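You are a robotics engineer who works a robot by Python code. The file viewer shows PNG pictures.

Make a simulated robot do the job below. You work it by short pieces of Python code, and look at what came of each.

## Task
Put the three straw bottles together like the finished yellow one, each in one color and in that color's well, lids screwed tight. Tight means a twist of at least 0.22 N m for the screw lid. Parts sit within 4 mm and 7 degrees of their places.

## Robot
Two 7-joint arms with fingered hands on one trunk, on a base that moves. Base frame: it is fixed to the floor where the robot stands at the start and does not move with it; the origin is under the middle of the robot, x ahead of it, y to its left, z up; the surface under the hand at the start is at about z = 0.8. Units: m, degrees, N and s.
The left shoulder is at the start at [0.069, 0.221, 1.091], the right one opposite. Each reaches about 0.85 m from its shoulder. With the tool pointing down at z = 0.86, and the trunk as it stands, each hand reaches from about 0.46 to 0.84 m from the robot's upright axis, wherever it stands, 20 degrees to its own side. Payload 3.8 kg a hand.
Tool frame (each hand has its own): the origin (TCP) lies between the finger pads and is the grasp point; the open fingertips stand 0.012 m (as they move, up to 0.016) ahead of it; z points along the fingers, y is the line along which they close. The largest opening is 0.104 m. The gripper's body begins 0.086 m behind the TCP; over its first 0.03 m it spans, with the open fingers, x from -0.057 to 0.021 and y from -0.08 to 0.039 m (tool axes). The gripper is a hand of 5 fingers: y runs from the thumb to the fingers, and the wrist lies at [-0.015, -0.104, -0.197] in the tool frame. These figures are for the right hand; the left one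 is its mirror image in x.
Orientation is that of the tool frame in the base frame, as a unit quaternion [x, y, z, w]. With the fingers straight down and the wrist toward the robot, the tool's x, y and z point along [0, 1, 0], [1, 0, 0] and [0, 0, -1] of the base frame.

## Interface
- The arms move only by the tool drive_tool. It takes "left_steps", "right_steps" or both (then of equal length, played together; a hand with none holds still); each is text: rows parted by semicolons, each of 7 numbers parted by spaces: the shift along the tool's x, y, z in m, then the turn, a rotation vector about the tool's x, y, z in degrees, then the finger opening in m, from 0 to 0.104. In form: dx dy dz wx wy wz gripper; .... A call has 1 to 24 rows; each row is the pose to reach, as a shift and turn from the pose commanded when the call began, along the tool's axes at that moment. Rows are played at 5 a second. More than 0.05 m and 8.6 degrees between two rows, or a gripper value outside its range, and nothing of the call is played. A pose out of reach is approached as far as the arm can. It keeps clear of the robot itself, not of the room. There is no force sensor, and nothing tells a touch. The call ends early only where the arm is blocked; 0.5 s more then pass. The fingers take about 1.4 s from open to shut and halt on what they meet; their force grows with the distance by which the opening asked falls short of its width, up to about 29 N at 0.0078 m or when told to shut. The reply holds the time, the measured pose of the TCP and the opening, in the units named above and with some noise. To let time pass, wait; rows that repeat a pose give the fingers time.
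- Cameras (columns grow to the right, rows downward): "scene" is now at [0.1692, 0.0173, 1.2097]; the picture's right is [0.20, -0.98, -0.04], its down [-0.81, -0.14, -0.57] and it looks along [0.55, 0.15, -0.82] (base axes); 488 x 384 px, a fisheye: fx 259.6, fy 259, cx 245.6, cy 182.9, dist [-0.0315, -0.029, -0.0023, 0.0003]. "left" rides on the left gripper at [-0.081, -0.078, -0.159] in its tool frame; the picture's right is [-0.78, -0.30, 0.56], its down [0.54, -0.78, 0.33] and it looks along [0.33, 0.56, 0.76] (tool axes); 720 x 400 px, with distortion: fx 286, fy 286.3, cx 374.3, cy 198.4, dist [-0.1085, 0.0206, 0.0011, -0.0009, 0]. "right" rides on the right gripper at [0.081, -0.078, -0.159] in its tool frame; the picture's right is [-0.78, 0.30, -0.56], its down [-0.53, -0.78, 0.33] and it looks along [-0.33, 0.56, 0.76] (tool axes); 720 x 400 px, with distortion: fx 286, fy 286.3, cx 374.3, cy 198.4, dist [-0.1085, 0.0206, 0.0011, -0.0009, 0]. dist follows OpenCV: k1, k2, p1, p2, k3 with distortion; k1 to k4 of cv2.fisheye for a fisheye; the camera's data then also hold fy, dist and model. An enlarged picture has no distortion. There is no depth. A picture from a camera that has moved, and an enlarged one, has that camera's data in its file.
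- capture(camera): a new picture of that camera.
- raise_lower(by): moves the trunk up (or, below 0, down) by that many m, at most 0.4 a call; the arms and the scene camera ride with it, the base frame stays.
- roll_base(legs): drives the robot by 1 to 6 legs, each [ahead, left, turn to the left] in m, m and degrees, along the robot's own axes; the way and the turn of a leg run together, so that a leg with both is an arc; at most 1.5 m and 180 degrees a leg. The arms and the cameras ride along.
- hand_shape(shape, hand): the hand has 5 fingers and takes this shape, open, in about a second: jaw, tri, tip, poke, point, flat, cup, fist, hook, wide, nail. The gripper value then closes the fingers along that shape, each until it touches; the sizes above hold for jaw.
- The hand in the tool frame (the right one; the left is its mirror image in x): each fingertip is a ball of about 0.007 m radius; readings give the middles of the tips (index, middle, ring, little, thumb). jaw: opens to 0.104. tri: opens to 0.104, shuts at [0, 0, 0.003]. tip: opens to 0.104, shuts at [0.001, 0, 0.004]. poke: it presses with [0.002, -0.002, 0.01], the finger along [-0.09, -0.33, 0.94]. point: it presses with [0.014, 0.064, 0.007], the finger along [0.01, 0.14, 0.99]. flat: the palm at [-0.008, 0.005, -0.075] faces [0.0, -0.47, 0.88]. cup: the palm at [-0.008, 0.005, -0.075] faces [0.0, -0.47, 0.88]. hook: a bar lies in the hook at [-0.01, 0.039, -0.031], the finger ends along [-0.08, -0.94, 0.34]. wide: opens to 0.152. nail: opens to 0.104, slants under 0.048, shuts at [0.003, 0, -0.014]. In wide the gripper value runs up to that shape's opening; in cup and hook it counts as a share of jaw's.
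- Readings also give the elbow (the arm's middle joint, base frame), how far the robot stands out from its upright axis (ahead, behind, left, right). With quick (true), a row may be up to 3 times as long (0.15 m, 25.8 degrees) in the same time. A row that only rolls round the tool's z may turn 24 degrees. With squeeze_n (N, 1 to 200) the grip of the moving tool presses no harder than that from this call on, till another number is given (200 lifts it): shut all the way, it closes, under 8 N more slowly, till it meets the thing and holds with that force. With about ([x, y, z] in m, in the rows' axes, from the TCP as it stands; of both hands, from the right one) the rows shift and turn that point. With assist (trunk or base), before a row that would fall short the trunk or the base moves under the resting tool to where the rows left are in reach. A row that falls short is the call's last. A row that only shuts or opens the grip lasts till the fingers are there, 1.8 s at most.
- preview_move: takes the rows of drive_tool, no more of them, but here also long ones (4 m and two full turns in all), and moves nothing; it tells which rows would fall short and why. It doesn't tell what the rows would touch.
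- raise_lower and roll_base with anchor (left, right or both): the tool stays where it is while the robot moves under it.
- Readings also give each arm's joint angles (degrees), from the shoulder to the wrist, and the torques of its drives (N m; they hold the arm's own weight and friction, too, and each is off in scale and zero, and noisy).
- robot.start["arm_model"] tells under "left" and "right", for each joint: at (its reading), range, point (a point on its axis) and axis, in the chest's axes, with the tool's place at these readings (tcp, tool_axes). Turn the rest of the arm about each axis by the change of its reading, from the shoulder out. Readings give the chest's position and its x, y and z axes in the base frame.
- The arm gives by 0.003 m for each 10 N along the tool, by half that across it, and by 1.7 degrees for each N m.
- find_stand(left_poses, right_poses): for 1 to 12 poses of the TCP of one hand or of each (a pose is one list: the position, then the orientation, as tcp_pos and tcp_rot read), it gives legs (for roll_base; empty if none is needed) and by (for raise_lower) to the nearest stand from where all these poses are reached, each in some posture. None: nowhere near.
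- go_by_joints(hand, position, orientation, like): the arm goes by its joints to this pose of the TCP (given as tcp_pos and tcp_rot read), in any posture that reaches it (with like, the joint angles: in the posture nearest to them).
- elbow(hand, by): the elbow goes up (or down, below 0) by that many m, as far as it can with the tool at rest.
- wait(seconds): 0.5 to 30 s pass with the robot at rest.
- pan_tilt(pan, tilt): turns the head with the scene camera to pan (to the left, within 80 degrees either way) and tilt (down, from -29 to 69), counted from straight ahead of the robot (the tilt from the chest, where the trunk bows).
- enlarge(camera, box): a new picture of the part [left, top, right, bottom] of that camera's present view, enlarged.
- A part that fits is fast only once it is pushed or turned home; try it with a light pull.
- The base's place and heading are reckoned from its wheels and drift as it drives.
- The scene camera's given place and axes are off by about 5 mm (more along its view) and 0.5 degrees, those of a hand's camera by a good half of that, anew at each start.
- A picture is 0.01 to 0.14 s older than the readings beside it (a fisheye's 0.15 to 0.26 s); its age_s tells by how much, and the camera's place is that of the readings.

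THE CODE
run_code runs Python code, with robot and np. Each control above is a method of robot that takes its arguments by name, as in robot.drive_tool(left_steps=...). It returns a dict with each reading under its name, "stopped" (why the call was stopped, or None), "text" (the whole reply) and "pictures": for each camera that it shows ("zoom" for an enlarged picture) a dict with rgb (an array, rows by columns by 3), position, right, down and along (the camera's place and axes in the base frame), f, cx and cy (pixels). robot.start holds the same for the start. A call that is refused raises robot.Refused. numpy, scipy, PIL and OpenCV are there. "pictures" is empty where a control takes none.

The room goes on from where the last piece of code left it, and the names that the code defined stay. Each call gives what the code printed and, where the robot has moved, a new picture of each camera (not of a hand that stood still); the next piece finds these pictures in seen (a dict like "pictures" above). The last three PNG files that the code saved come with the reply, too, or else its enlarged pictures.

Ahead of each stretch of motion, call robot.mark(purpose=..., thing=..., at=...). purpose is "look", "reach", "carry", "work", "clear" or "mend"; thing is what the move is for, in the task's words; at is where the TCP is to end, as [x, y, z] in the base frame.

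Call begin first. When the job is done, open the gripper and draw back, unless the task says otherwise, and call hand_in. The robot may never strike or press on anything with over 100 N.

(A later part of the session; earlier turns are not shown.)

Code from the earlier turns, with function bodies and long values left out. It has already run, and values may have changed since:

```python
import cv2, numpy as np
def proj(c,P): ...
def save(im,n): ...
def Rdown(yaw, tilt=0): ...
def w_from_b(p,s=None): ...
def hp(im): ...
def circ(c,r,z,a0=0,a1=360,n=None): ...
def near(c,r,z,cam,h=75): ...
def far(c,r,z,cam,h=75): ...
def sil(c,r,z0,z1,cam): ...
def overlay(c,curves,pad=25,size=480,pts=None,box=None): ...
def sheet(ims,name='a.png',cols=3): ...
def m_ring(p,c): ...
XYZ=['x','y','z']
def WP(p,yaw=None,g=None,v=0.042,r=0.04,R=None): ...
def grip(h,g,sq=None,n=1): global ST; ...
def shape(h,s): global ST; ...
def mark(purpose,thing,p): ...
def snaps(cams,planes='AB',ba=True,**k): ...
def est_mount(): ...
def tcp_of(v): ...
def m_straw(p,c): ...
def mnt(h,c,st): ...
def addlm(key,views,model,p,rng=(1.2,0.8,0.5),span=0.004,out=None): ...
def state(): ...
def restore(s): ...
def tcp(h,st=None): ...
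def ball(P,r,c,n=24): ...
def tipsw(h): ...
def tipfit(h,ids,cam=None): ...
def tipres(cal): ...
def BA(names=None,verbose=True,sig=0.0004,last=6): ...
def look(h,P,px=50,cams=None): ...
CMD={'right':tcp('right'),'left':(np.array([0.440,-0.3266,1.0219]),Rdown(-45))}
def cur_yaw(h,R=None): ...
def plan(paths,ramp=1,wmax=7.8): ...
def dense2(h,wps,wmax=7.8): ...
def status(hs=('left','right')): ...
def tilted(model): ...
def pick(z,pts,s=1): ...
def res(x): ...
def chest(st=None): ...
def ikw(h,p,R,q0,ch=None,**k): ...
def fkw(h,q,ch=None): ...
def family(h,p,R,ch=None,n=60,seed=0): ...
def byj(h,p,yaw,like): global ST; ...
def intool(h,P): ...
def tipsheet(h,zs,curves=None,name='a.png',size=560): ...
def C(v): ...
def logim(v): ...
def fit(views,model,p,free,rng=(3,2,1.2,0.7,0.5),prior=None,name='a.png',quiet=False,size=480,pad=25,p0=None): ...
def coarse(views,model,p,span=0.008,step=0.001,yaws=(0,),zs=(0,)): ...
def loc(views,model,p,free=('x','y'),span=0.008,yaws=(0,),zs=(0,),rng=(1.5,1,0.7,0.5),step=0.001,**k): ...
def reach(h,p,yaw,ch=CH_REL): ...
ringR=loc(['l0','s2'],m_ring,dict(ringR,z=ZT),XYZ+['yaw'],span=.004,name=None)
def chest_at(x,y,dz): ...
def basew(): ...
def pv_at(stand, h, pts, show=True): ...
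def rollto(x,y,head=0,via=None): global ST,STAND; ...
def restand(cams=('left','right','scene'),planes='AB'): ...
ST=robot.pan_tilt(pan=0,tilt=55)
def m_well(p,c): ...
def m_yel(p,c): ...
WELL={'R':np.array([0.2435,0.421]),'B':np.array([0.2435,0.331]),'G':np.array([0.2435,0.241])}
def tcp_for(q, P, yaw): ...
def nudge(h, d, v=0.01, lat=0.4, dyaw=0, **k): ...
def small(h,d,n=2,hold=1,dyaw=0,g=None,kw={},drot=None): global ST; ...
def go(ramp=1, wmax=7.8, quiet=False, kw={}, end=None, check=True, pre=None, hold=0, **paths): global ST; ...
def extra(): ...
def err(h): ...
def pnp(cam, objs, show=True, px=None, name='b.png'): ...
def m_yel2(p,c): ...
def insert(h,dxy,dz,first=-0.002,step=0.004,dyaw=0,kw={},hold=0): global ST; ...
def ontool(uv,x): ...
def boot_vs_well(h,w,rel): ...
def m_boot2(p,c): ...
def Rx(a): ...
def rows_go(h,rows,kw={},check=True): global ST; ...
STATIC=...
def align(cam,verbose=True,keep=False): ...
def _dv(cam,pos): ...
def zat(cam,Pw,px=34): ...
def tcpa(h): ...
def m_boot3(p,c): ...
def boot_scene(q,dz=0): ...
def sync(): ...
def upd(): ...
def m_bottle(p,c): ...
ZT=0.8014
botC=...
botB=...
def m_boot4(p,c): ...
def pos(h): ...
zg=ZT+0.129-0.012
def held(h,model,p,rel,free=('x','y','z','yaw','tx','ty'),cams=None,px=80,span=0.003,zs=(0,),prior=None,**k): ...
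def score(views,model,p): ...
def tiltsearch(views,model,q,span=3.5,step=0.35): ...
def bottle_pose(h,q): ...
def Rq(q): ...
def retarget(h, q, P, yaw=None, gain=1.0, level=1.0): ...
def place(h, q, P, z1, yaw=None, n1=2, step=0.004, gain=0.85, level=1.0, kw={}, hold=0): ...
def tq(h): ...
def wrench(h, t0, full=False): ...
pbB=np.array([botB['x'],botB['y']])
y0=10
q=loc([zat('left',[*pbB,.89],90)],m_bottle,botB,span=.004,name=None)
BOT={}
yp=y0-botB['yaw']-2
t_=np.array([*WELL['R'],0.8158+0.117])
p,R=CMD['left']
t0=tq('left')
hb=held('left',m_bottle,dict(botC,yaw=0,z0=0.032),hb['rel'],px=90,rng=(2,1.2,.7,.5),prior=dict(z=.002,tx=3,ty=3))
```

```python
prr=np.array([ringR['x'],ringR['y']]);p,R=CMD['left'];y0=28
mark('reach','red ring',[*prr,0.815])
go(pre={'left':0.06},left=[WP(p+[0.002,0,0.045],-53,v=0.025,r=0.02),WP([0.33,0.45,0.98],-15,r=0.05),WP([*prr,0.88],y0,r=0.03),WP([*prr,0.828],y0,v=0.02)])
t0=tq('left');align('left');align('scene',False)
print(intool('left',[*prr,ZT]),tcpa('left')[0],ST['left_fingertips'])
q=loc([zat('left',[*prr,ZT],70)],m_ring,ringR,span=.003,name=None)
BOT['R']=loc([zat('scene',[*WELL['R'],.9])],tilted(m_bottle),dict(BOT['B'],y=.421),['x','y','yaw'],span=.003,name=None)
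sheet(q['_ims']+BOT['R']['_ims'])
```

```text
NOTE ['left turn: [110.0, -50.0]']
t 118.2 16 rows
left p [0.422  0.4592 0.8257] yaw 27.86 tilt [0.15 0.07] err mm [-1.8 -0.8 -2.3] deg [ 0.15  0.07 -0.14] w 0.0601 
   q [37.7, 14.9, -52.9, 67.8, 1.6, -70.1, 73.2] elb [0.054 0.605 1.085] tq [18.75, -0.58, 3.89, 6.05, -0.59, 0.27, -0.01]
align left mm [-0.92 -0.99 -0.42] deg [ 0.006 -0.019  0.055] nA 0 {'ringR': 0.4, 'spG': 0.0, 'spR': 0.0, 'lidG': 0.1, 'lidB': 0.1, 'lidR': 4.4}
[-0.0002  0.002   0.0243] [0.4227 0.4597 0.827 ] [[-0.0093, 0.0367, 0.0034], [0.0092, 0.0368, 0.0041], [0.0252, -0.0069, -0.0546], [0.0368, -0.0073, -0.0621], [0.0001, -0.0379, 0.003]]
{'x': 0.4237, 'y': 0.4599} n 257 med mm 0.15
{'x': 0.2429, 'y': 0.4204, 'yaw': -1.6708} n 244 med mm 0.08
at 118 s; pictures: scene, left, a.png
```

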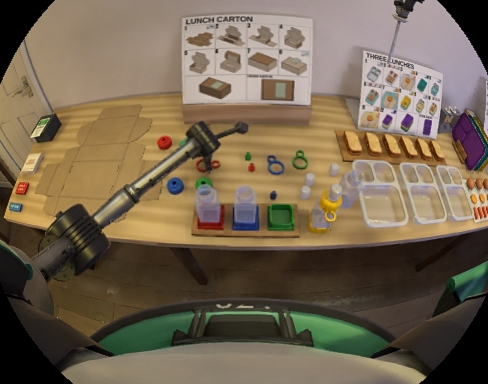

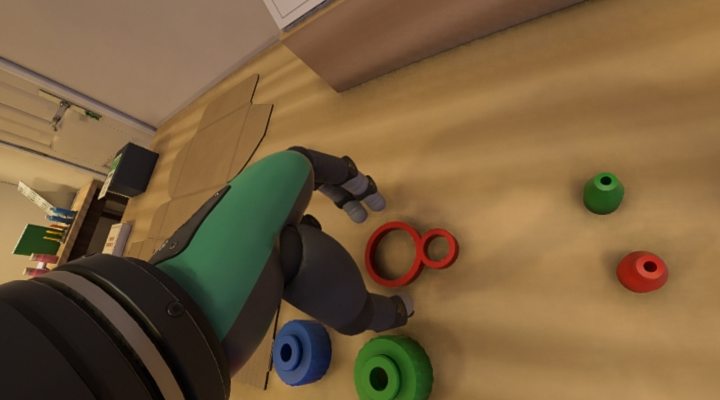

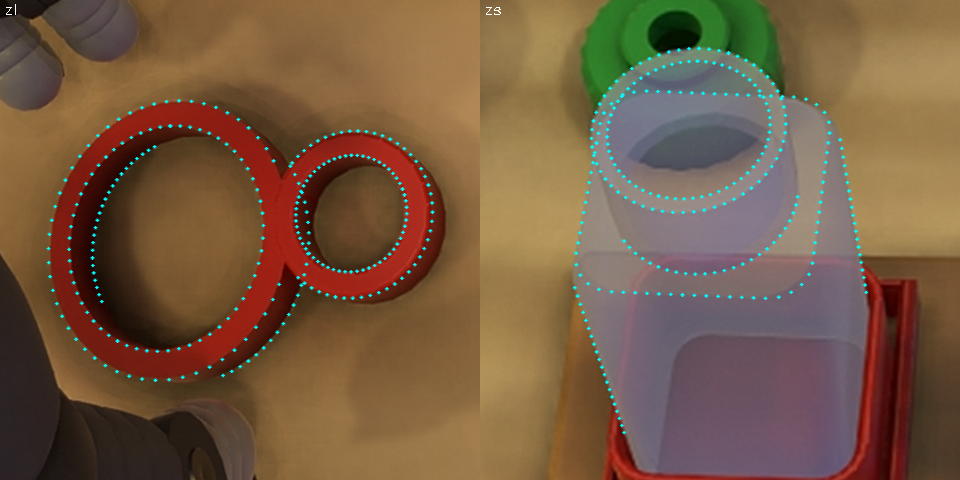

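```python
small('left',[0.0005,0,-0.0135],n=3,hold=0);wrench('left',t0)
align('left');print(tcpa('left')[0]-[0,0,ZT],ST['left_fingertips'])
z=zat('left',[*prr,ZT],70);save(z['rgb'],'a.png')
```

```text
NOTE ['left turn: [100.0, -40.0]']
t 119.3 read [0.4243 0.4592 0.8126]
left p [0.4239 0.4603 0.8136] yaw 27.84 tilt [0.26 0.09] err mm [-0.4  0.3 -0.9] deg [ 0.26  0.09 -0.16] w 0.0601 
   q [37.6, 13.8, -53.2, 64.7, 0.9, -67.8, 73.7] elb [0.056 0.599 1.082] tq [20.01, -1.16, 4.29, 5.73, -0.53, 0.17, -0.07]
F [-0.7  0.   1.5] M [-0.02  0.1  -0.01]
align left mm [ 0.22 -0.4  -0.72] deg [0.016 0.045 0.039] nA 0 {'ringR': 0.1, 'spG': 0.0, 'spR': 0.0, 'lidG': 0.1, 'lidB': 0.1, 'lidR': 0.1}
[0.4241 0.4595 0.0127] [[-0.0093, 0.0367, 0.0034], [0.0092, 0.0368, 0.0041], [0.0252, -0.0069, -0.0546], [0.0368, -0.0073, -0.0621], [0.0001, -0.0379, 0.003]]
at 119 s; pictures: scene, left, a.png
```

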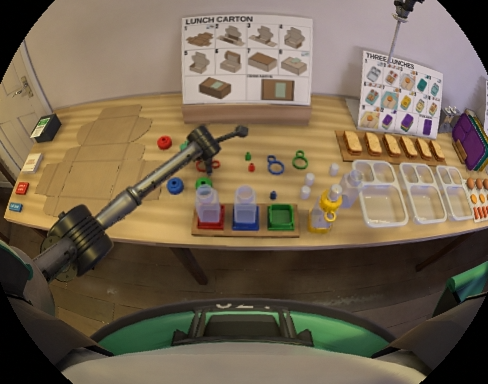

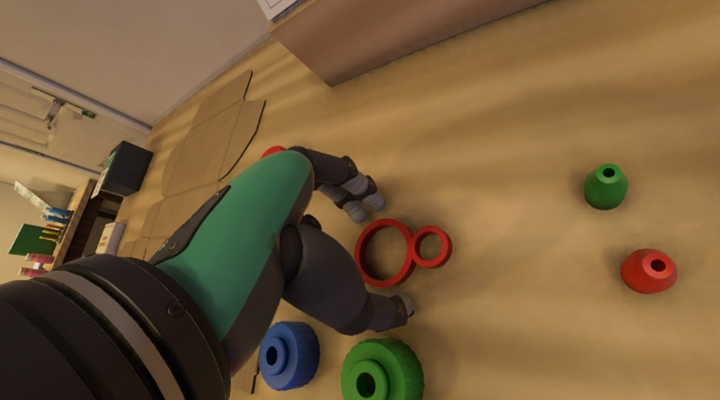

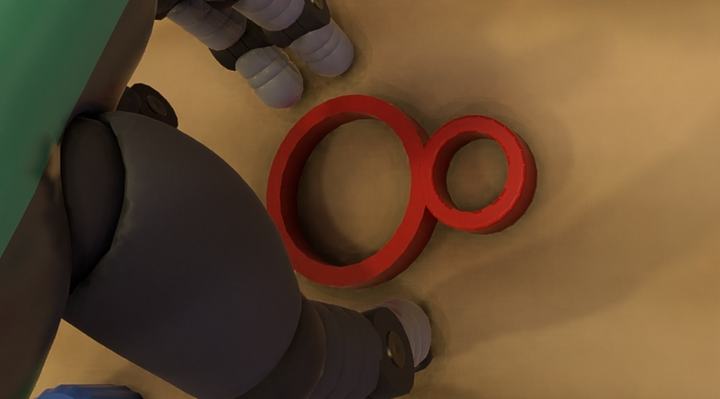

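```python
p,R=CMD['left']
go(left=[WP(p+[0,0,-0.0015],y0,0.052)],end=0.039);wrench('left',t0);print(ST['left_fingertips'])
mark('carry','red ring',[*prr,0.85])
p,R=CMD['left']
go(left=[WP(p+[0,0,0.04],y0,v=0.012)]);print(ST['left_fingertips'])
align('left',False)
hr=held('left',m_ring,dict(ringR),[0,0,0.011],cams=['left'],px=70,prior=dict(z=.002,tx=8,ty=8),rng=(2,1.2,.7,.5),zs=(-.002,0,.002))
```

```text
NOTE ['left turn: [100.0, -40.0]']
t 120.4 2 rows
left p [0.4242 0.4605 0.8126] yaw 27.84 tilt [0.15 0.05] err mm [-0.1  0.5 -0.4] deg [ 0.15  0.05 -0.16] w 0.042 
   q [37.6, 13.8, -53.1, 64.5, 0.9, -67.6, 73.7] elb [0.056 0.599 1.082] tq [18.41, -0.53, 4.15, 5.27, -0.48, 0.21, -0.15]
F [ 0.3  0.2 -1.3] M [ 0.02  0.1  -0.07]
[[-0.009, 0.0282, 0.0038], [0.0088, 0.0288, 0.0031], [0.0251, -0.0061, -0.0578], [0.0366, -0.0076, -0.0645], [0.0, -0.0262, 0.003]]
  NOTE ['left turn: [110.0, -50.0]']
t 121.9 5 rows
left p [0.4227 0.4627 0.8524] yaw 27.84 tilt [0.32 0.09] err mm [-1.6  2.7 -0.6] deg [ 0.32  0.09 -0.16] w 0.0383 
   q [38.0, 16.2, -51.2, 72.4, 2.6, -73.8, 71.3] elb [0.056 0.61  1.085] tq [19.19, -0.89, 4.59, 5.39, -0.47, 0.33, -0.17]
[[-0.0086, 0.0258, 0.0038], [0.0086, 0.0257, 0.0048], [0.0256, -0.0072, -0.0595], [0.0375, -0.0073, -0.0649], [0.0, -0.0262, 0.003]]
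{'x': 0.427, 'y': 0.4658, 'z': 0.8424, 'yaw': -83.3255, 'tx': -0.2107, 'ty': 0.1285} n 94 med mm 0.12
rel [0.0021 0.0042 0.011 ] axis in tool [ 0.0072  0.0058 -1.    ] dyaw -111.13
at 122 s; pictures: scene, left, a.png
```

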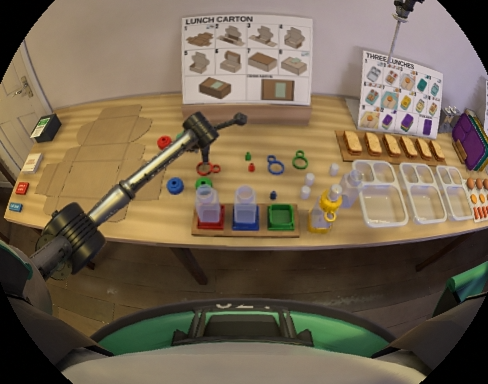

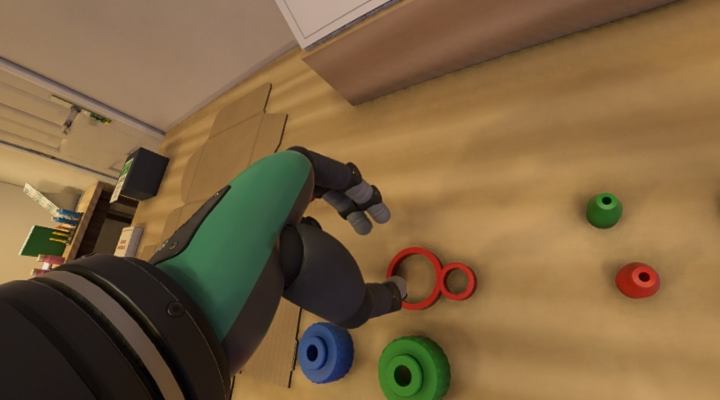

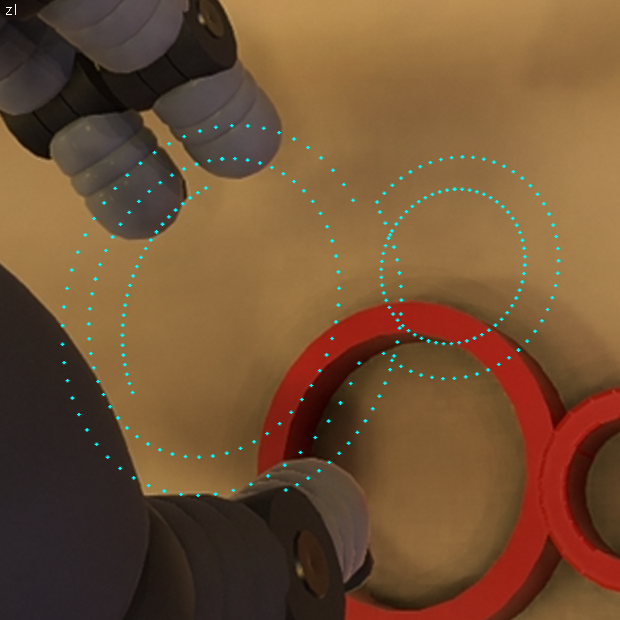

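```python
STATIC.pop('ringR');align('left');align('scene')
q=loc([zat('left',[*prr,ZT],70),zat('scene',[*prr,ZT])],m_ring,ringR,XYZ+['yaw','H'],span=.005,name=None);print(ringR['x'],ringR['y'],ringR['z'],ringR['yaw'])
P,R=tcpa('left');T=P+np.array(ST['left_fingertips'])[[0,1,4]]@R.T;print(P,T)
zs=[zat('scene',P),zat('right',P),zat('left',P,60)]
sheet([overlay(C(z),[ball(t,0.007,C(z)) for t in T],size=600) for z in zs])
```

```text
align left mm [ 0.19 -1.87 -0.57] deg [0.025 0.066 0.014] nA 0 {'spG': 0.1, 'spR': 0.1, 'lidG': 0.2, 'lidB': 0.1, 'lidR': 0.3}
align scene mm [ 0.67 -0.9   2.4 ] deg [0.019 0.032 0.032] nA 81 {'ringB': 0.1, 'ringG': 0.1, 'spG': 0.1, 'spR': 0.1, 'spB': 0.1, 'lidG': 0.2, 'lidB': 0.2, 'lidR': 0.3, 'yel2': 0.2}
{'x': 0.4183, 'y': 0.4582, 'z': 0.8007, 'yaw': -81.7021, 'H': 0.0088} n 227 med mm 0.14
0.4238272184803278 0.460002517201923 0.8017075546360326 -84.16015896229703
[0.4244 0.4619 0.8532] [[0.4512 0.4663 0.8494]
 [0.4431 0.4815 0.8485]
 [0.4012 0.4497 0.8502]]
at 122 s; pictures: a.png
```

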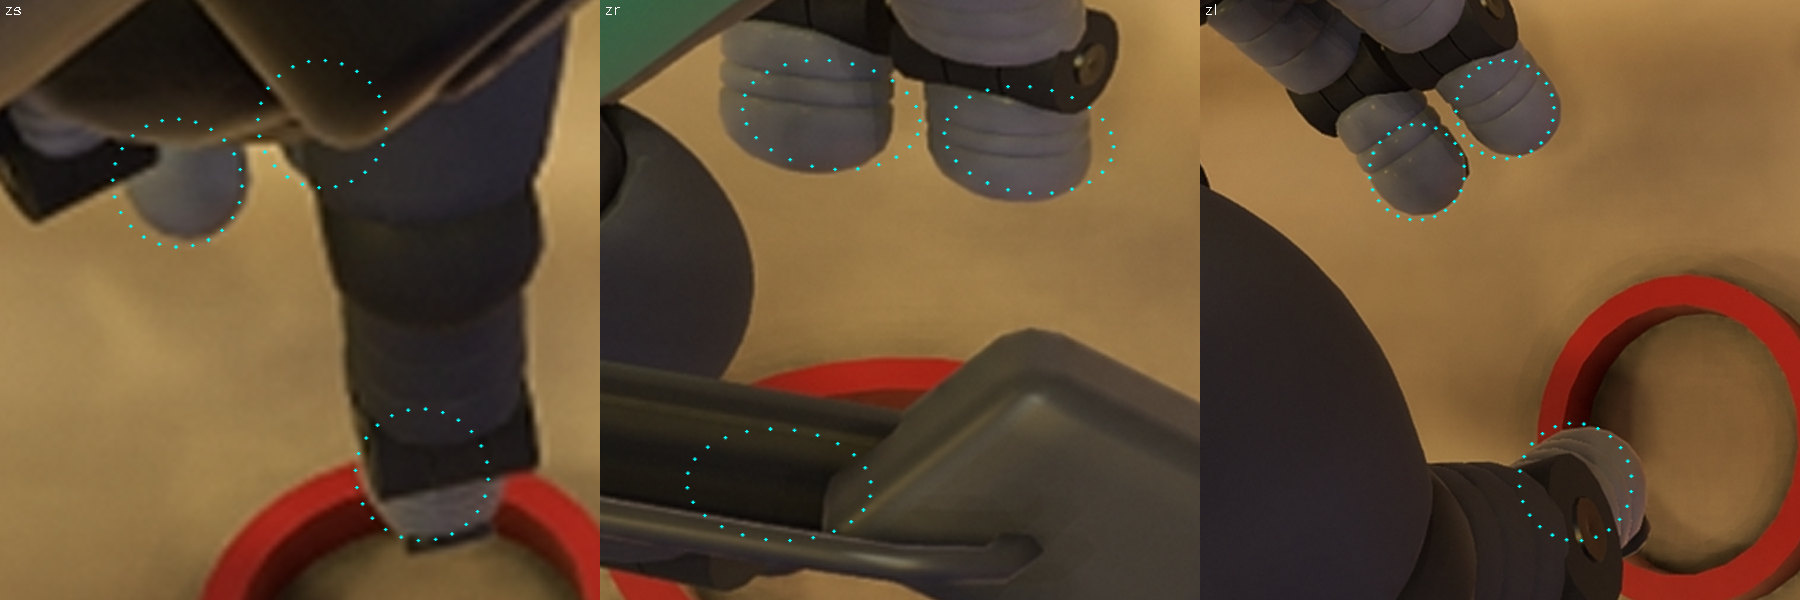

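```python
ringR=dict(ringR,x=q['x'],y=q['y'],yaw=q['yaw']);prr=np.array([ringR['x'],ringR['y']]);y0=31
mark('mend','red ring',[*prr,0.81])
go(left=[WP([*prr,0.83],y0,0.06,v=0.012,r=0.004),WP([*prr,0.816],y0,v=0.007,r=0),WP([*prr,0.8085],y0,v=0.004)]);wrench('left',t0)
align('left');print(tcpa('left')[0]-[0,0,ZT],w_from_b(ST['left_tcp_pos'])-[0,0,ZT],ST['left_fingertips'])
z=zat('left',[*prr,ZT],70);save(z['rgb'],'a.png')
```

```text
NOTE ['left turn: [110.0, -40.0]']
t 123.7 7 rows
left p [0.4168 0.4585 0.8125] yaw 30.92 tilt [ 0.27 -0.19] err mm [-1.4  0.3  4. ] deg [ 0.27 -0.19 -0.08] w 0.0574 
   q [36.6, 12.6, -52.1, 64.8, -1.6, -69.8, 76.3] elb [0.047 0.593 1.08 ] tq [15.08, -2.06, 2.34, 3.45, 0.14, 0.33, -0.14]
F [ 1.3 -1.5 -8.4] M [ 0.12  0.04 -0.04]
align left mm [ 0.23 -0.98 -0.23] deg [0.071 0.015 0.052] nA 0 {'spG': 0.0, 'spR': 0.0, 'lidG': 0.0, 'lidB': 0.1, 'lidR': 0.2}
[0.4179 0.4581 0.0115] [0.4195 0.458  0.011 ] [[-0.0087, 0.0367, 0.0044], [0.0089, 0.0366, 0.0036], [0.0247, -0.0068, -0.0561], [0.0362, -0.0084, -0.0619], [0.0008, -0.0377, 0.0028]]
at 124 s; pictures: scene, left, a.png
```

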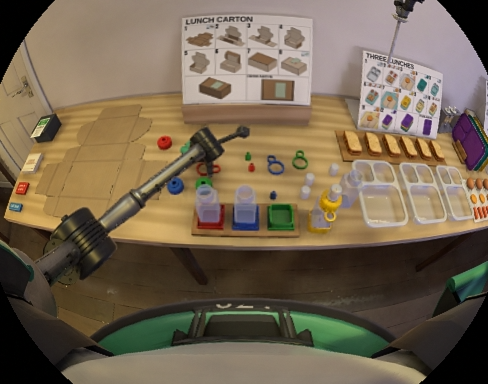

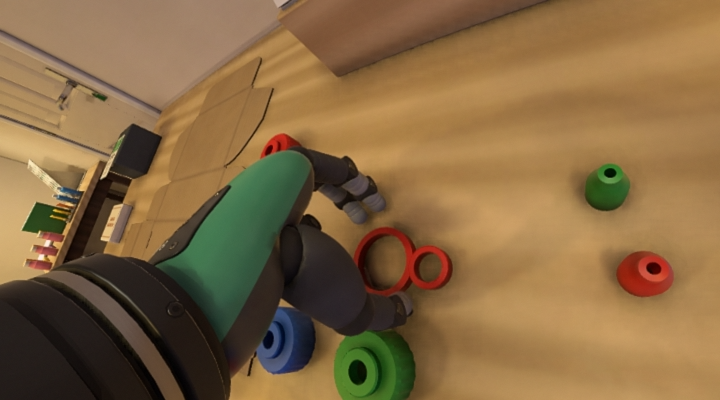

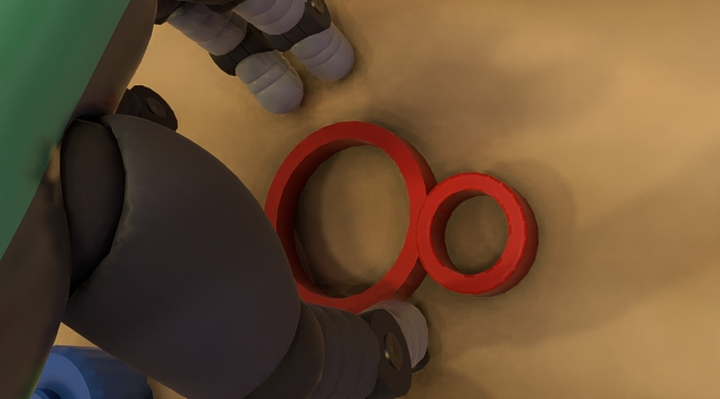

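```python
q=loc([zat('left',[*prr,ZT],70)],m_ring,ringR,['x','y','yaw'],span=.008,yaws=(-4,-2,0,2,4),name='b.png');d=intool('left',[q['x'],q['y'],ZT]);P,R=tcpa('left');d=R.T@(np.array([q['x'],q['y'],ZT])-P);print(d)
p,Rc=CMD['left'];sh=R@np.array([d[0],d[1]-0.0007,0])*0.9
rows_go('left',[(p+[0,0,0.004],Rc,0.06),(p+sh+[0,0,0.0035],Rc,0.06),(p+sh+[0,0,0.0035],Rc,0.0)],kw=dict(squeeze_n=8));wrench('left',t0);print(ST['left_fingertips'])
z=zat('left',[*prr,ZT],50);save(cv2.resize(z['rgb'],None,fx=1.5,fy=1.5),'a.png')
```

```text
{'x': 0.4108, 'y': 0.4572, 'yaw': -84.7184} n 223 med mm 0.11
[ 0.0028 -0.0067  0.0115]
  NOTE ['left turn: [110.0, -50.0]']
t 125.1 read [0.411  0.4566 0.8119]
left p [0.4097 0.456  0.8122] yaw 30.82 tilt [0.1  0.03] err mm [-1.6 -1.   0.2] deg [ 0.1   0.03 -0.18] w 0.0488 
   q [36.1, 14.2, -53.5, 68.0, -0.5, -71.5, 77.4] elb [0.05  0.599 1.074] tq [18.25, -1.35, 3.82, 4.69, -0.4, 0.2, -0.2]
F [ 0.4 -0.2 -2.2] M [ 0.08  0.12 -0.07]
[[-0.0087, 0.0284, 0.0044], [0.009, 0.0309, 0.0045], [0.0247, -0.0068, -0.0561], [0.0362, -0.0084, -0.0619], [-0.0001, -0.0338, 0.0024]]
at 125 s; pictures: scene, left, b.png, a.png
```

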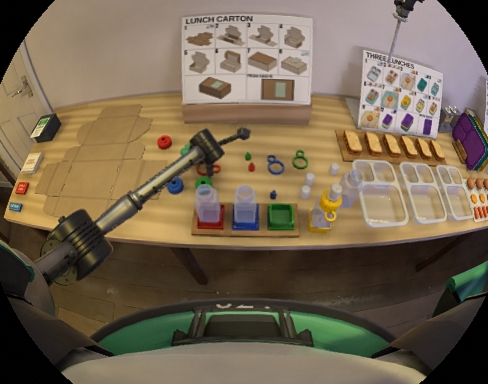

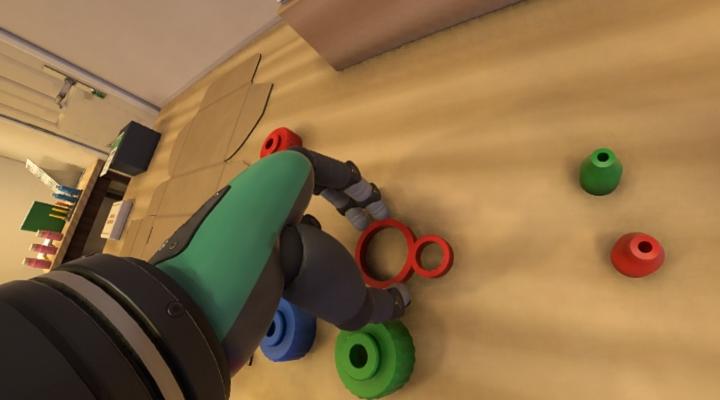

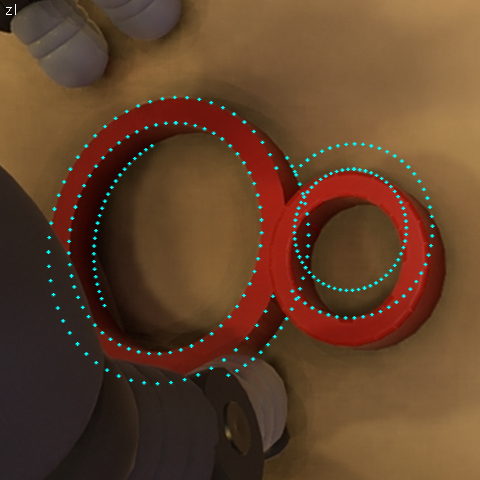

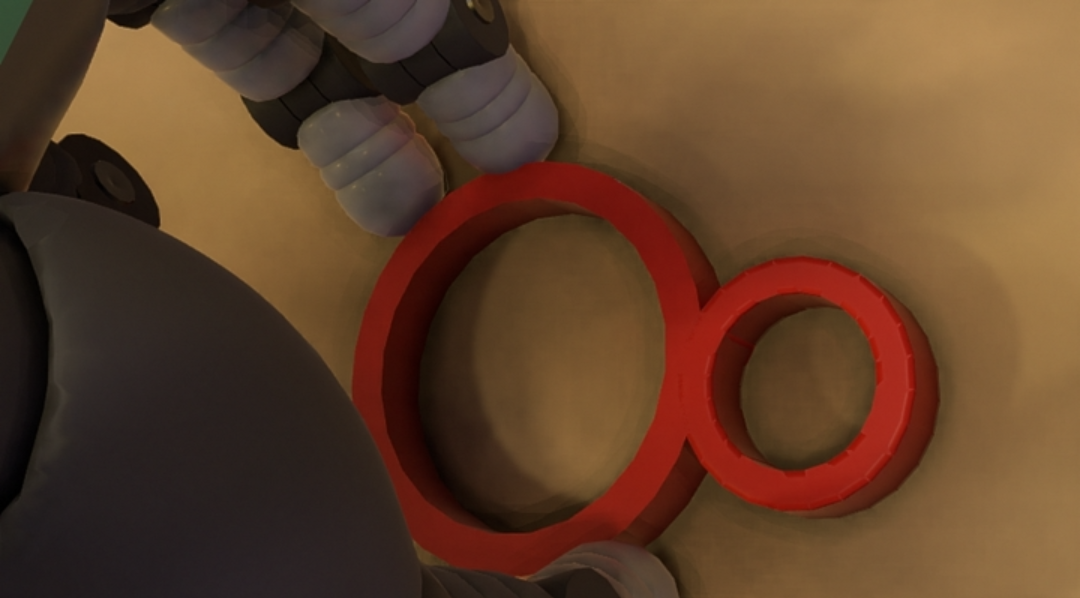

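```python
p,R=CMD['left']
mark('carry','red ring',p+[0,0,0.04])
go(left=[WP(p+[0.002,0.001,0.04],y0,v=0.008)]);print(ST['left_fingertips'])
align('left')
hr=held('left',m_ring,dict(ringR,yaw=-92),[0,-0.001,0.011],cams=['left'],px=70,prior=dict(z=.002,tx=8,ty=8),rng=(2,1.2,.7,.5),zs=(-.002,0,.002),yaws=(-6,-3,0,3,6))
```

```text
NOTE ['left turn: [120.0, -60.0]']
t 127.1 7 rows
left p [0.4133 0.4598 0.8516] yaw 30.71 tilt [0.12 0.13] err mm [ 0.1  1.8 -0.4] deg [ 0.12  0.13 -0.29] w 0.0393 
   q [37.0, 16.2, -51.5, 74.5, 1.3, -76.9, 74.6] elb [0.051 0.611 1.08 ] tq [19.86, -1.24, 4.09, 5.23, -0.52, 0.25, -0.1]
[[-0.0095, 0.0257, 0.0044], [0.009, 0.0258, 0.0038], [0.025, -0.0054, -0.0656], [0.0371, -0.0058, -0.0698], [0.0001, -0.0303, 0.0039]]
align left mm [-0.05 -0.77 -0.86] deg [-0.035  0.005 -0.035] nA 0 {'spG': 0.0, 'spR': 0.1, 'lidG': 0.0, 'lidB': 0.1, 'lidR': 3.3}
{'x': 0.4123, 'y': 0.4577, 'z': 0.8397, 'yaw': -91.1255, 'tx': 0.2034, 'ty': -1.2628} n 252 med mm 0.07
rel [-0.0007 -0.0019  0.0127] axis in tool [ 0.0109 -0.022  -0.9997] dyaw -121.88
at 127 s; pictures: scene, left, a.png
```

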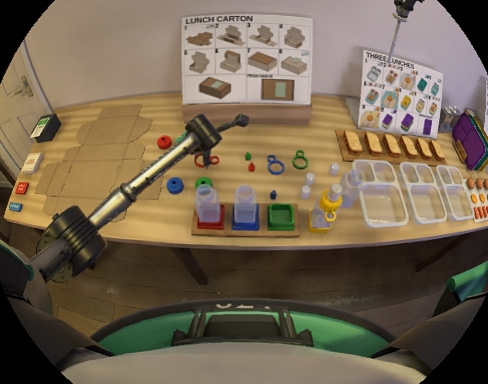

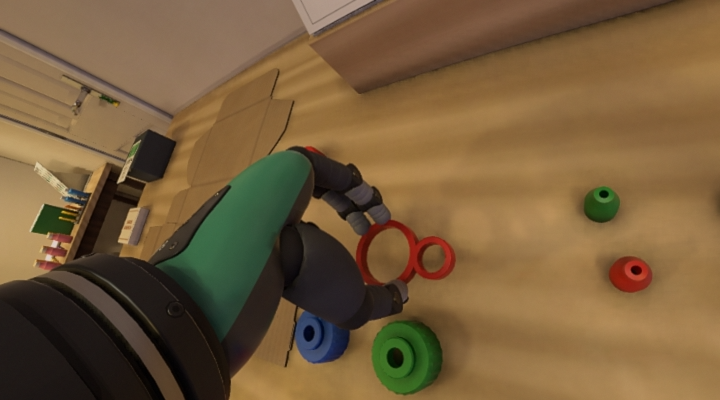

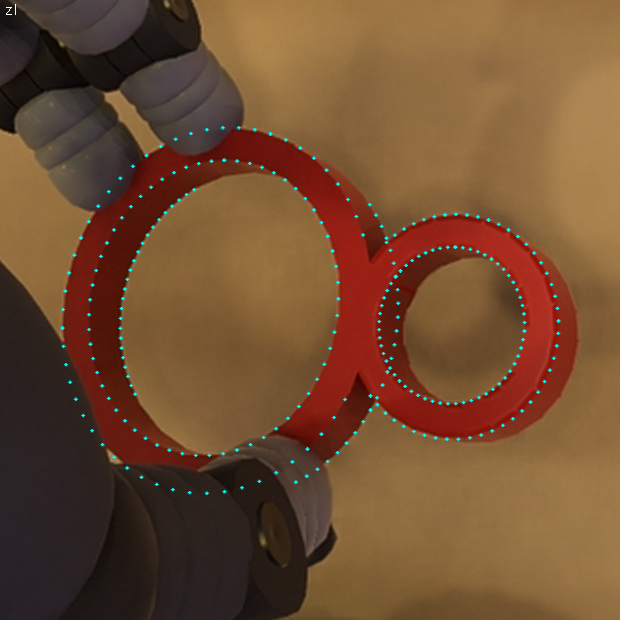

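```python
ZN=0.8158+0.129
def tcp_for(q,P,yaw): return np.array(P)-Rdown(yaw)@q['rel']
yp=-180-(-121.9)-0.5;nk=np.array([BOT['R']['x'],BOT['R']['y']]);t_=tcp_for(hr,[*nk,ZN+0.007],yp)
mark('carry','red ring',t_-[0,0,0.031])
go(left=[WP([0.39,0.455,0.94],5,r=0.04),WP([0.29,0.435,0.985],-40,r=0.04),WP(t_+[0.004,0,0.014],yp,v=0.025,r=0.008),WP(t_,yp,v=0.008)],kw=dict(squeeze_n=4));print(ST['left_fingertips'])
align('left');align('scene')
hr=held('left',m_ring,dict(ringR,yaw=-180),hr['rel'],px=70,prior=dict(z=.002,tx=8,ty=8),rng=(2,1.2,.7,.5),zs=(-.002,0,.002),yaws=(-4,-2,0,2,4))
```

```text
NOTE ['left turn: [180.0, -120.0]']
t 130.3 14 rows
left p [0.2439 0.4191 0.9647] yaw -58.47 tilt [0.16 0.13] err mm [-0.6 -0.   0.2] deg [0.16 0.12 0.13] w 0.0396 
   q [33.5, 51.7, -51.7, 119.9, 60.2, -59.0, -5.9] elb [-0.011  0.765  1.148] tq [13.25, 3.23, 6.23, 4.2, -0.04, 0.88, 0.04]
[[-0.0095, 0.0257, 0.0044], [0.0091, 0.0268, 0.004], [0.0253, -0.0062, -0.0615], [0.0358, -0.007, -0.0684], [0.0001, -0.0303, 0.0039]]
align left mm [-1.19 -0.88  1.22] deg [0.001 0.007 0.027] nA 65 {'ringB': 0.3, 'ringG': 0.3, 'spG': 0.3, 'spR': 4.4, 'spB': 0.1, 'lidB': 0.0, 'lidR': 0.1, 'yel2': 0.6}
align scene mm [ 0.51 -0.79  2.53] deg [0.03  0.038 0.039] nA 81 {'ringB': 0.1, 'ringG': 0.0, 'spG': 0.1, 'spR': 0.0, 'spB': 0.1, 'lidG': 1.2, 'lidB': 0.3, 'yel2': 0.1}
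{'x': 0.2433, 'y': 0.4197, 'z': 0.9527, 'yaw': -180.1303, 'tx': -0.9146, 'ty': -0.2203} n 493 med mm 0.14
rel [-0.001  -0.0025  0.012 ] axis in tool [ 0.0048 -0.0193 -0.9998] dyaw -121.64
at 130 s; pictures: scene, left, a.png
```

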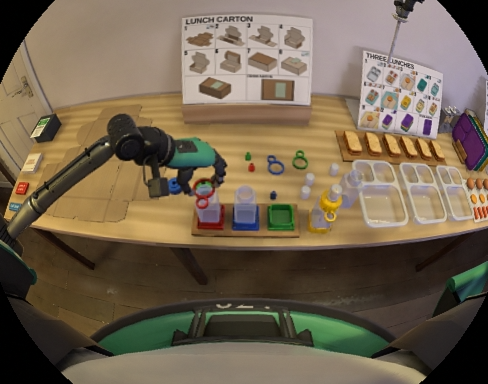

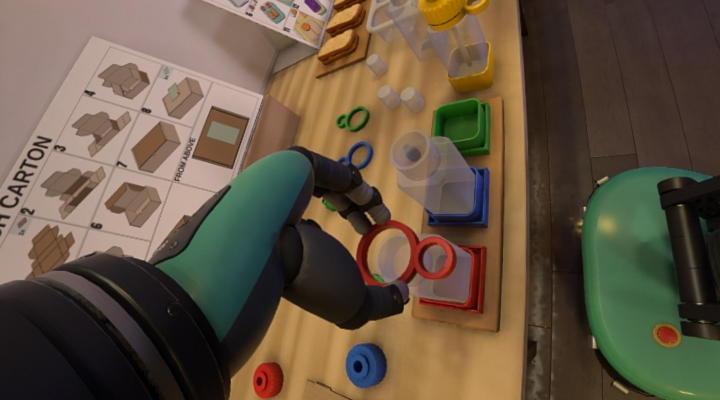

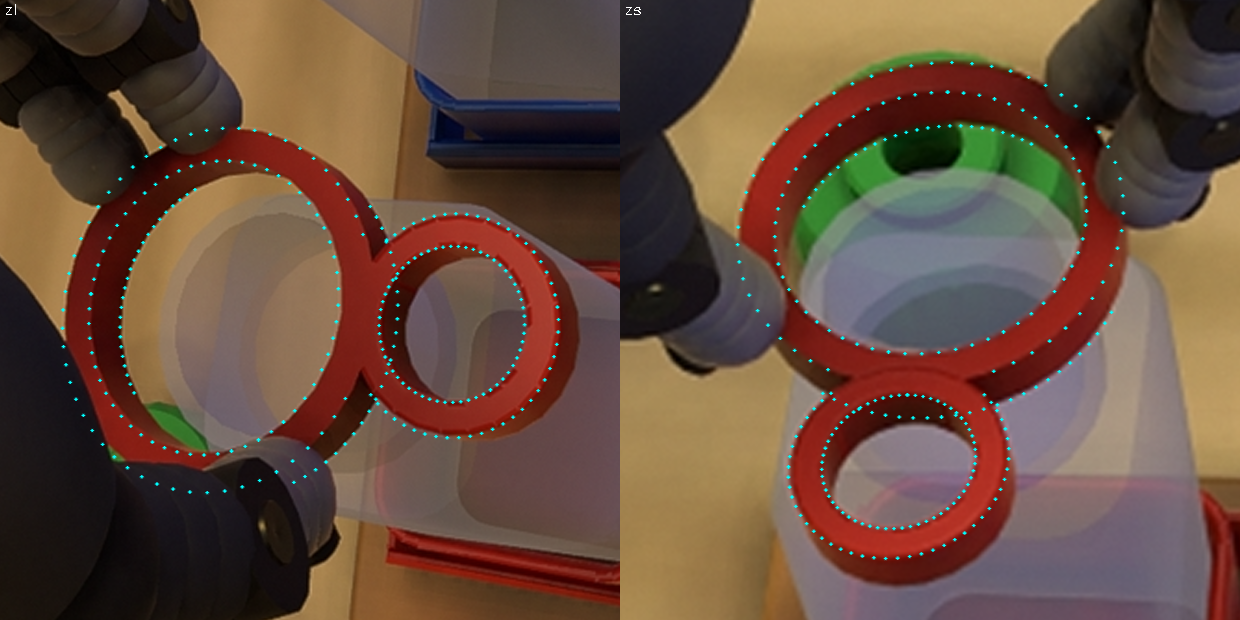

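```python
def m_neck(p,c):
    xy=np.array([p['x'],p['y']]);z=p['z']
    return [circ(xy,.0188,z),circ(xy,.0157,z),near(xy,.0188,z-.024,c,70)]
def ring_neck(h,hr,nk,cams=None):
    P=[*nk,ZN];vv=[zat(c,P,70 if c==h else 34) for c in (cams or (h,'scene'))]
    out=[]
    for v in vv:
        n_=loc([v],m_neck,dict(x=nk[0],y=nk[1],z=ZN),span=.002,step=.0005,name=None,quiet=True,rng=(.8,.5))
        r_=fit([v],tilted(m_ring),hr,['x','y'],rng=(.8,.5),name=None,quiet=True)
        print(v['name'],'neck %.4f %.4f ring %.4f %.4f  ring-neck mm %.1f %.1f dz %.1f'%(n_['x'],n_['y'],r_['x'],r_['y'],(r_['x']-n_['x'])*1e3,(r_['y']-n_['y'])*1e3,(hr['z']-ZN)*1e3))
        out.append((n_,r_))
    sheet([overlay(C(v),m_neck(n_,C(v))+tilted(m_ring)(r_,C(v))[:2],size=620) for v,(n_,r_) in zip(vv,out)])
    return np.mean([[r_['x']-n_['x'],r_['y']-n_['y']] for n_,r_ in out],0)
d=ring_neck('left',hr,nk)
```

```text
zl neck 0.2428 0.4197 ring 0.2430 0.4195  ring-neck mm 0.2 -0.2 dz 7.9
zs neck 0.2430 0.4204 ring 0.2435 0.4198  ring-neck mm 0.5 -0.6 dz 7.9
at 130 s; pictures: a.png
```

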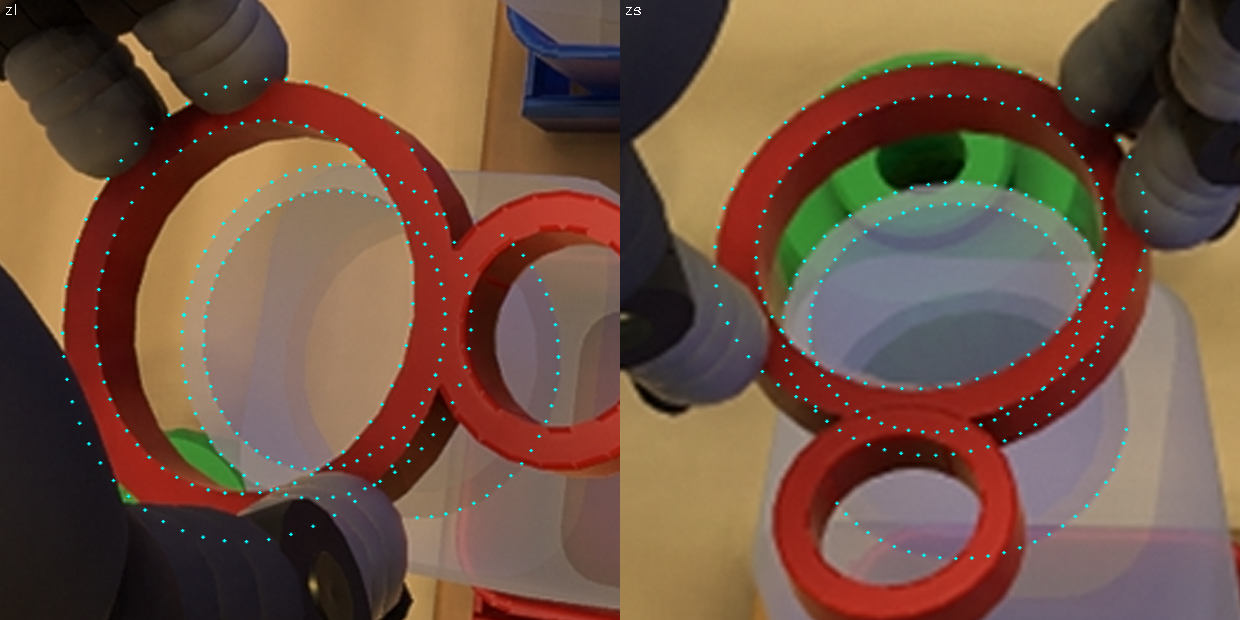

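```python
t0=tq('left')
insert('left',[-0.0002,0.0003],-0.015,first=-0.003,step=0.003);wrench('left',t0)
align('left',False);align('scene',False)
hr=held('left',m_ring,dict(ringR,yaw=-180),hr['rel'],px=70,prior=dict(z=.002,tx=8,ty=8),rng=(2,1.2,.7,.5),zs=(-.002,0,.002),yaws=(-4,-2,0,2,4))
```

```text
NOTE ['left turn: [180.0, -100.0]']
t 131.7 read [0.2457 0.4196 0.9497]
left p [0.2443 0.4204 0.9492] yaw -58.35 tilt [0.04 0.2 ] err mm [ 0.1  1.  -0.3] deg [0.04 0.2  0.25] w 0.0396 
   q [33.5, 51.5, -53.8, 118.1, 59.4, -56.6, -6.4] elb [-0.012  0.764  1.145] tq [12.97, 2.92, 5.99, 4.31, -0.04, 0.94, -0.17]
F [-0.1 -0.7 -0.7] M [ 0.04 -0.12 -0.12]
{'x': 0.2443, 'y': 0.4198, 'z': 0.9376, 'yaw': -180.0815, 'tx': -1.1292, 'ty': 0.1611} n 484 med mm 0.14
rel [-0.0012 -0.0026  0.0119] axis in tool [ 0.0117 -0.0188 -0.9998] dyaw -121.64
at 132 s; pictures: scene, left, a.png
```

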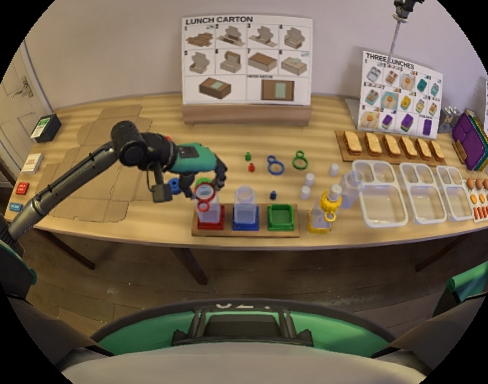

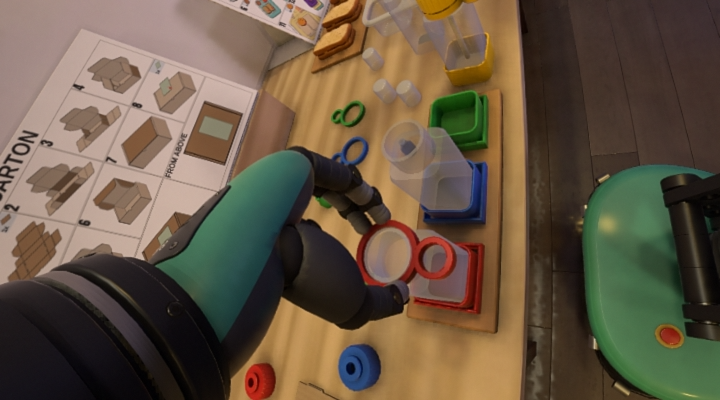

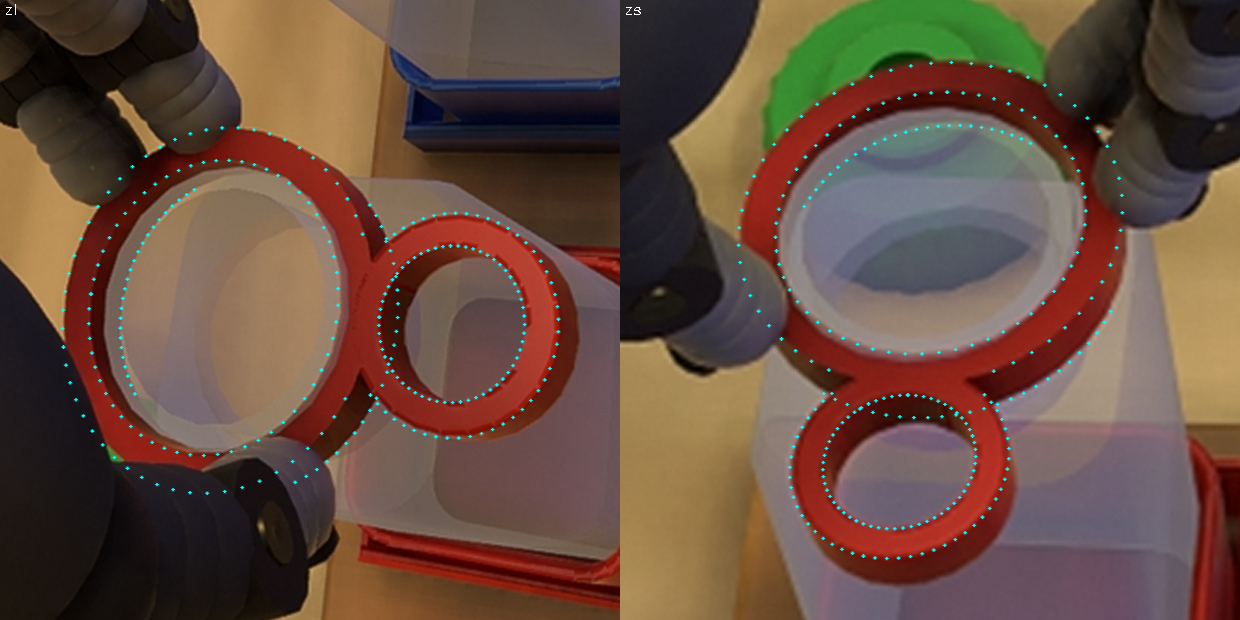

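```python
insert('left',[-0.001,0.0],-0.0165,first=-0.003,step=0.0045,dyaw=-0.5);wrench('left',t0)
p,R=CMD['left']
mark('clear','red ring',[0.31,0.58,1.04])
go(pre={'left':0.062},left=[WP(p+[0,0,0.05],-59,v=0.02,r=0.025),WP([0.31,0.58,1.04],-45)],kw=dict(squeeze_n=200))
align('left');align('scene')
RING={}
RING['R']=loc([zat('left',[*WELL['R'],.925],60),zat('scene',[*WELL['R'],.925])],tilted(m_ring),dict(ringR,x=.2432,y=.4203,z=.921,yaw=-180,tx=0,ty=0),XYZ+['yaw','tx','ty'],span=.003,yaws=(-6,-3,0,3,6),size=600)
```

```text
NOTE ['left turn: [180.0, -120.0]']
t 133.0 read [0.2444 0.4184 0.9333]
left p [0.2426 0.4188 0.9335] yaw -58.84 tilt [0.09 0.27] err mm [-0.6 -0.6  0.4] deg [0.09 0.27 0.26] w 0.0396 
   q [32.3, 50.9, -54.7, 116.6, 58.5, -54.9, -7.8] elb [-0.016  0.762  1.14 ] tq [12.91, 3.24, 5.44, 4.51, -0.02, 0.48, -0.03]
F [-1.5  0.8 -0.3] M [ 0.08 -0.06 -0.03]
  NOTE ['left turn: [160.0, -170.0]']
t 136.3 9 rows
left p [0.3102 0.5829 1.0399] yaw -44.76 tilt [-0.22 -0.18] err mm [ 0.2  2.9 -0.1] deg [-0.22 -0.18  0.24] w 0.0632 
   q [36.4, 68.9, -38.8, 111.0, 82.8, -58.3, -15.4] elb [-0.048  0.813  1.218] tq [14.3, 7.57, 7.36, 1.98, -0.02, 0.72, -0.02]
align left mm [-0.21 -2.28  1.28] deg [0.1   0.045 0.046] nA 73 {'ringB': 0.2, 'ringG': 0.2, 'spG': 0.0, 'spR': 0.1, 'spB': 0.1, 'lidG': 0.1, 'lidB': 0.1, 'lidR': 0.1}
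align scene mm [ 0.53 -0.96  2.53] deg [0.017 0.031 0.026] nA 81 {'ringB': 0.1, 'ringG': 0.1, 'spG': 0.0, 'spR': 0.0, 'spB': 0.1, 'lidG': 0.1, 'lidB': 0.2, 'lidR': 0.2, 'yel2': 0.2}
{'x': 0.2427, 'y': 0.418, 'z': 0.9219, 'yaw': -181.2699, 'tx': 0.4811, 'ty': 0.8267} n 480 med mm 0.09
at 136 s; pictures: scene, left, a.png
```

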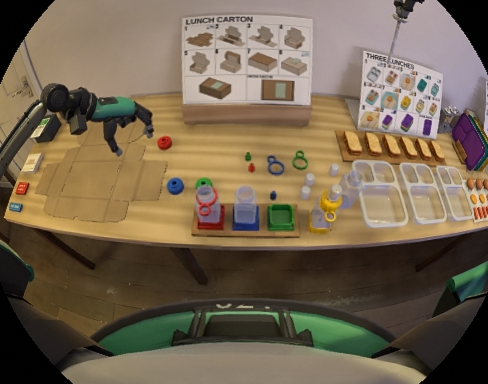

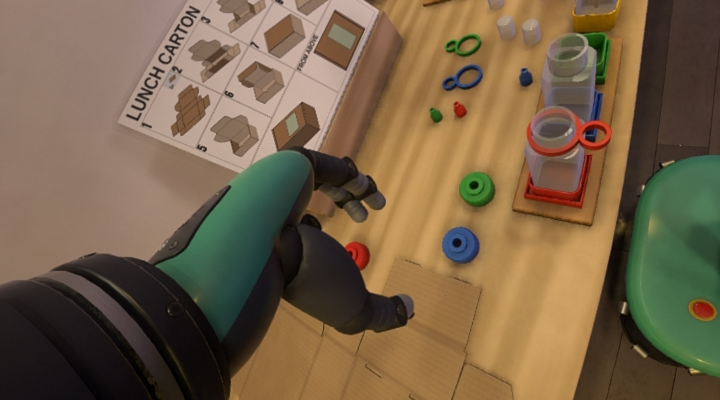

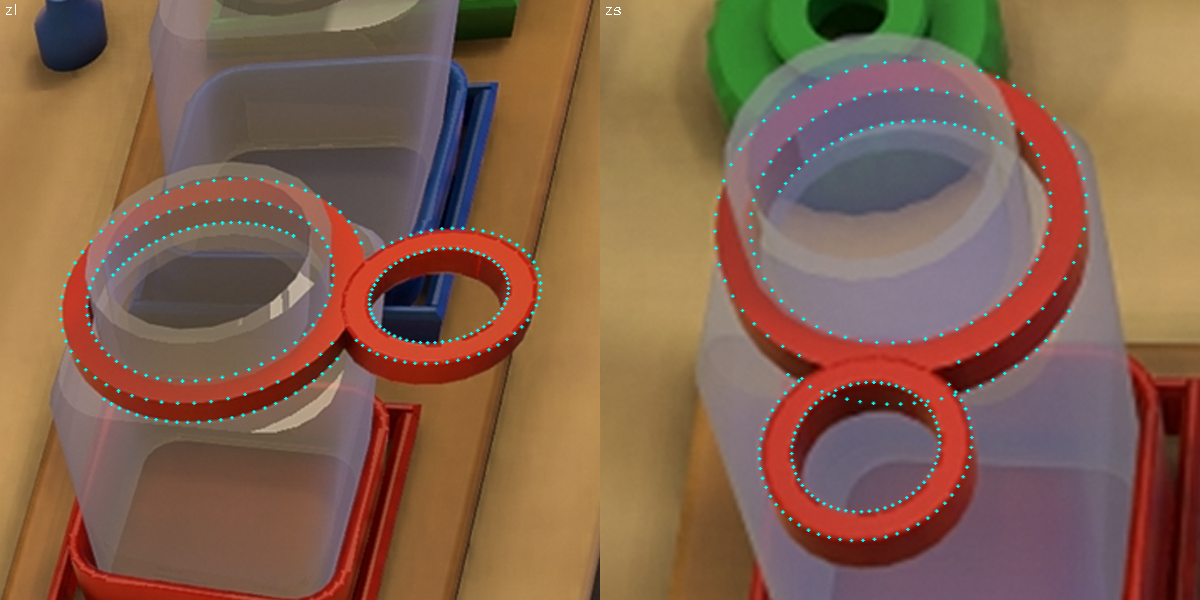

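```python
print(ST['right_fingertips'])
P,R=tcp('right');o=P+R@np.array([-0.002,0,0.016])
def m_straw2(p,c):
    xy=np.array([p['x'],p['y']]);z=p['z']
    return [near(xy,.0184,z,c,85),near(xy,.0184,z-.0025,c,60)]+sil(xy,.0035,z-.06,z-.02,c)+sil(xy,.0035,z-p['L']+.003,z-.062,c)+[far(xy,.003,z-p['L'],c,1)[:3]*0+near(xy,.0033,z-p['L'],c,70)[[0,12,24]],near(xy,.0033,z-p['L'],c,70)]
zr=zat('right',o-[0,0,.05],45);zs_=zat('scene',o-[0,0,.05],50)
save(zr['rgb'],'a.png');save(zs_['rgb'],'b.png')
print(proj(C(zr),[o,o-[0,0,.117]]),proj(C(zs_),[o,o-[0,0,.117]]))
```

```text
[[0.0073, -0.0039, 0.0018], [-0.0101, 0.0077, 0.0026], [-0.0246, -0.004, -0.0652], [-0.0371, -0.0063, -0.0701], [-0.0011, -0.0092, 0.0027]]
[[497.3657 151.2242]
 [246.3664 234.6294]] [[166.4323 307.3438]
 [112.1735 405.6292]]
at 136 s; pictures: a.png, b.png
```

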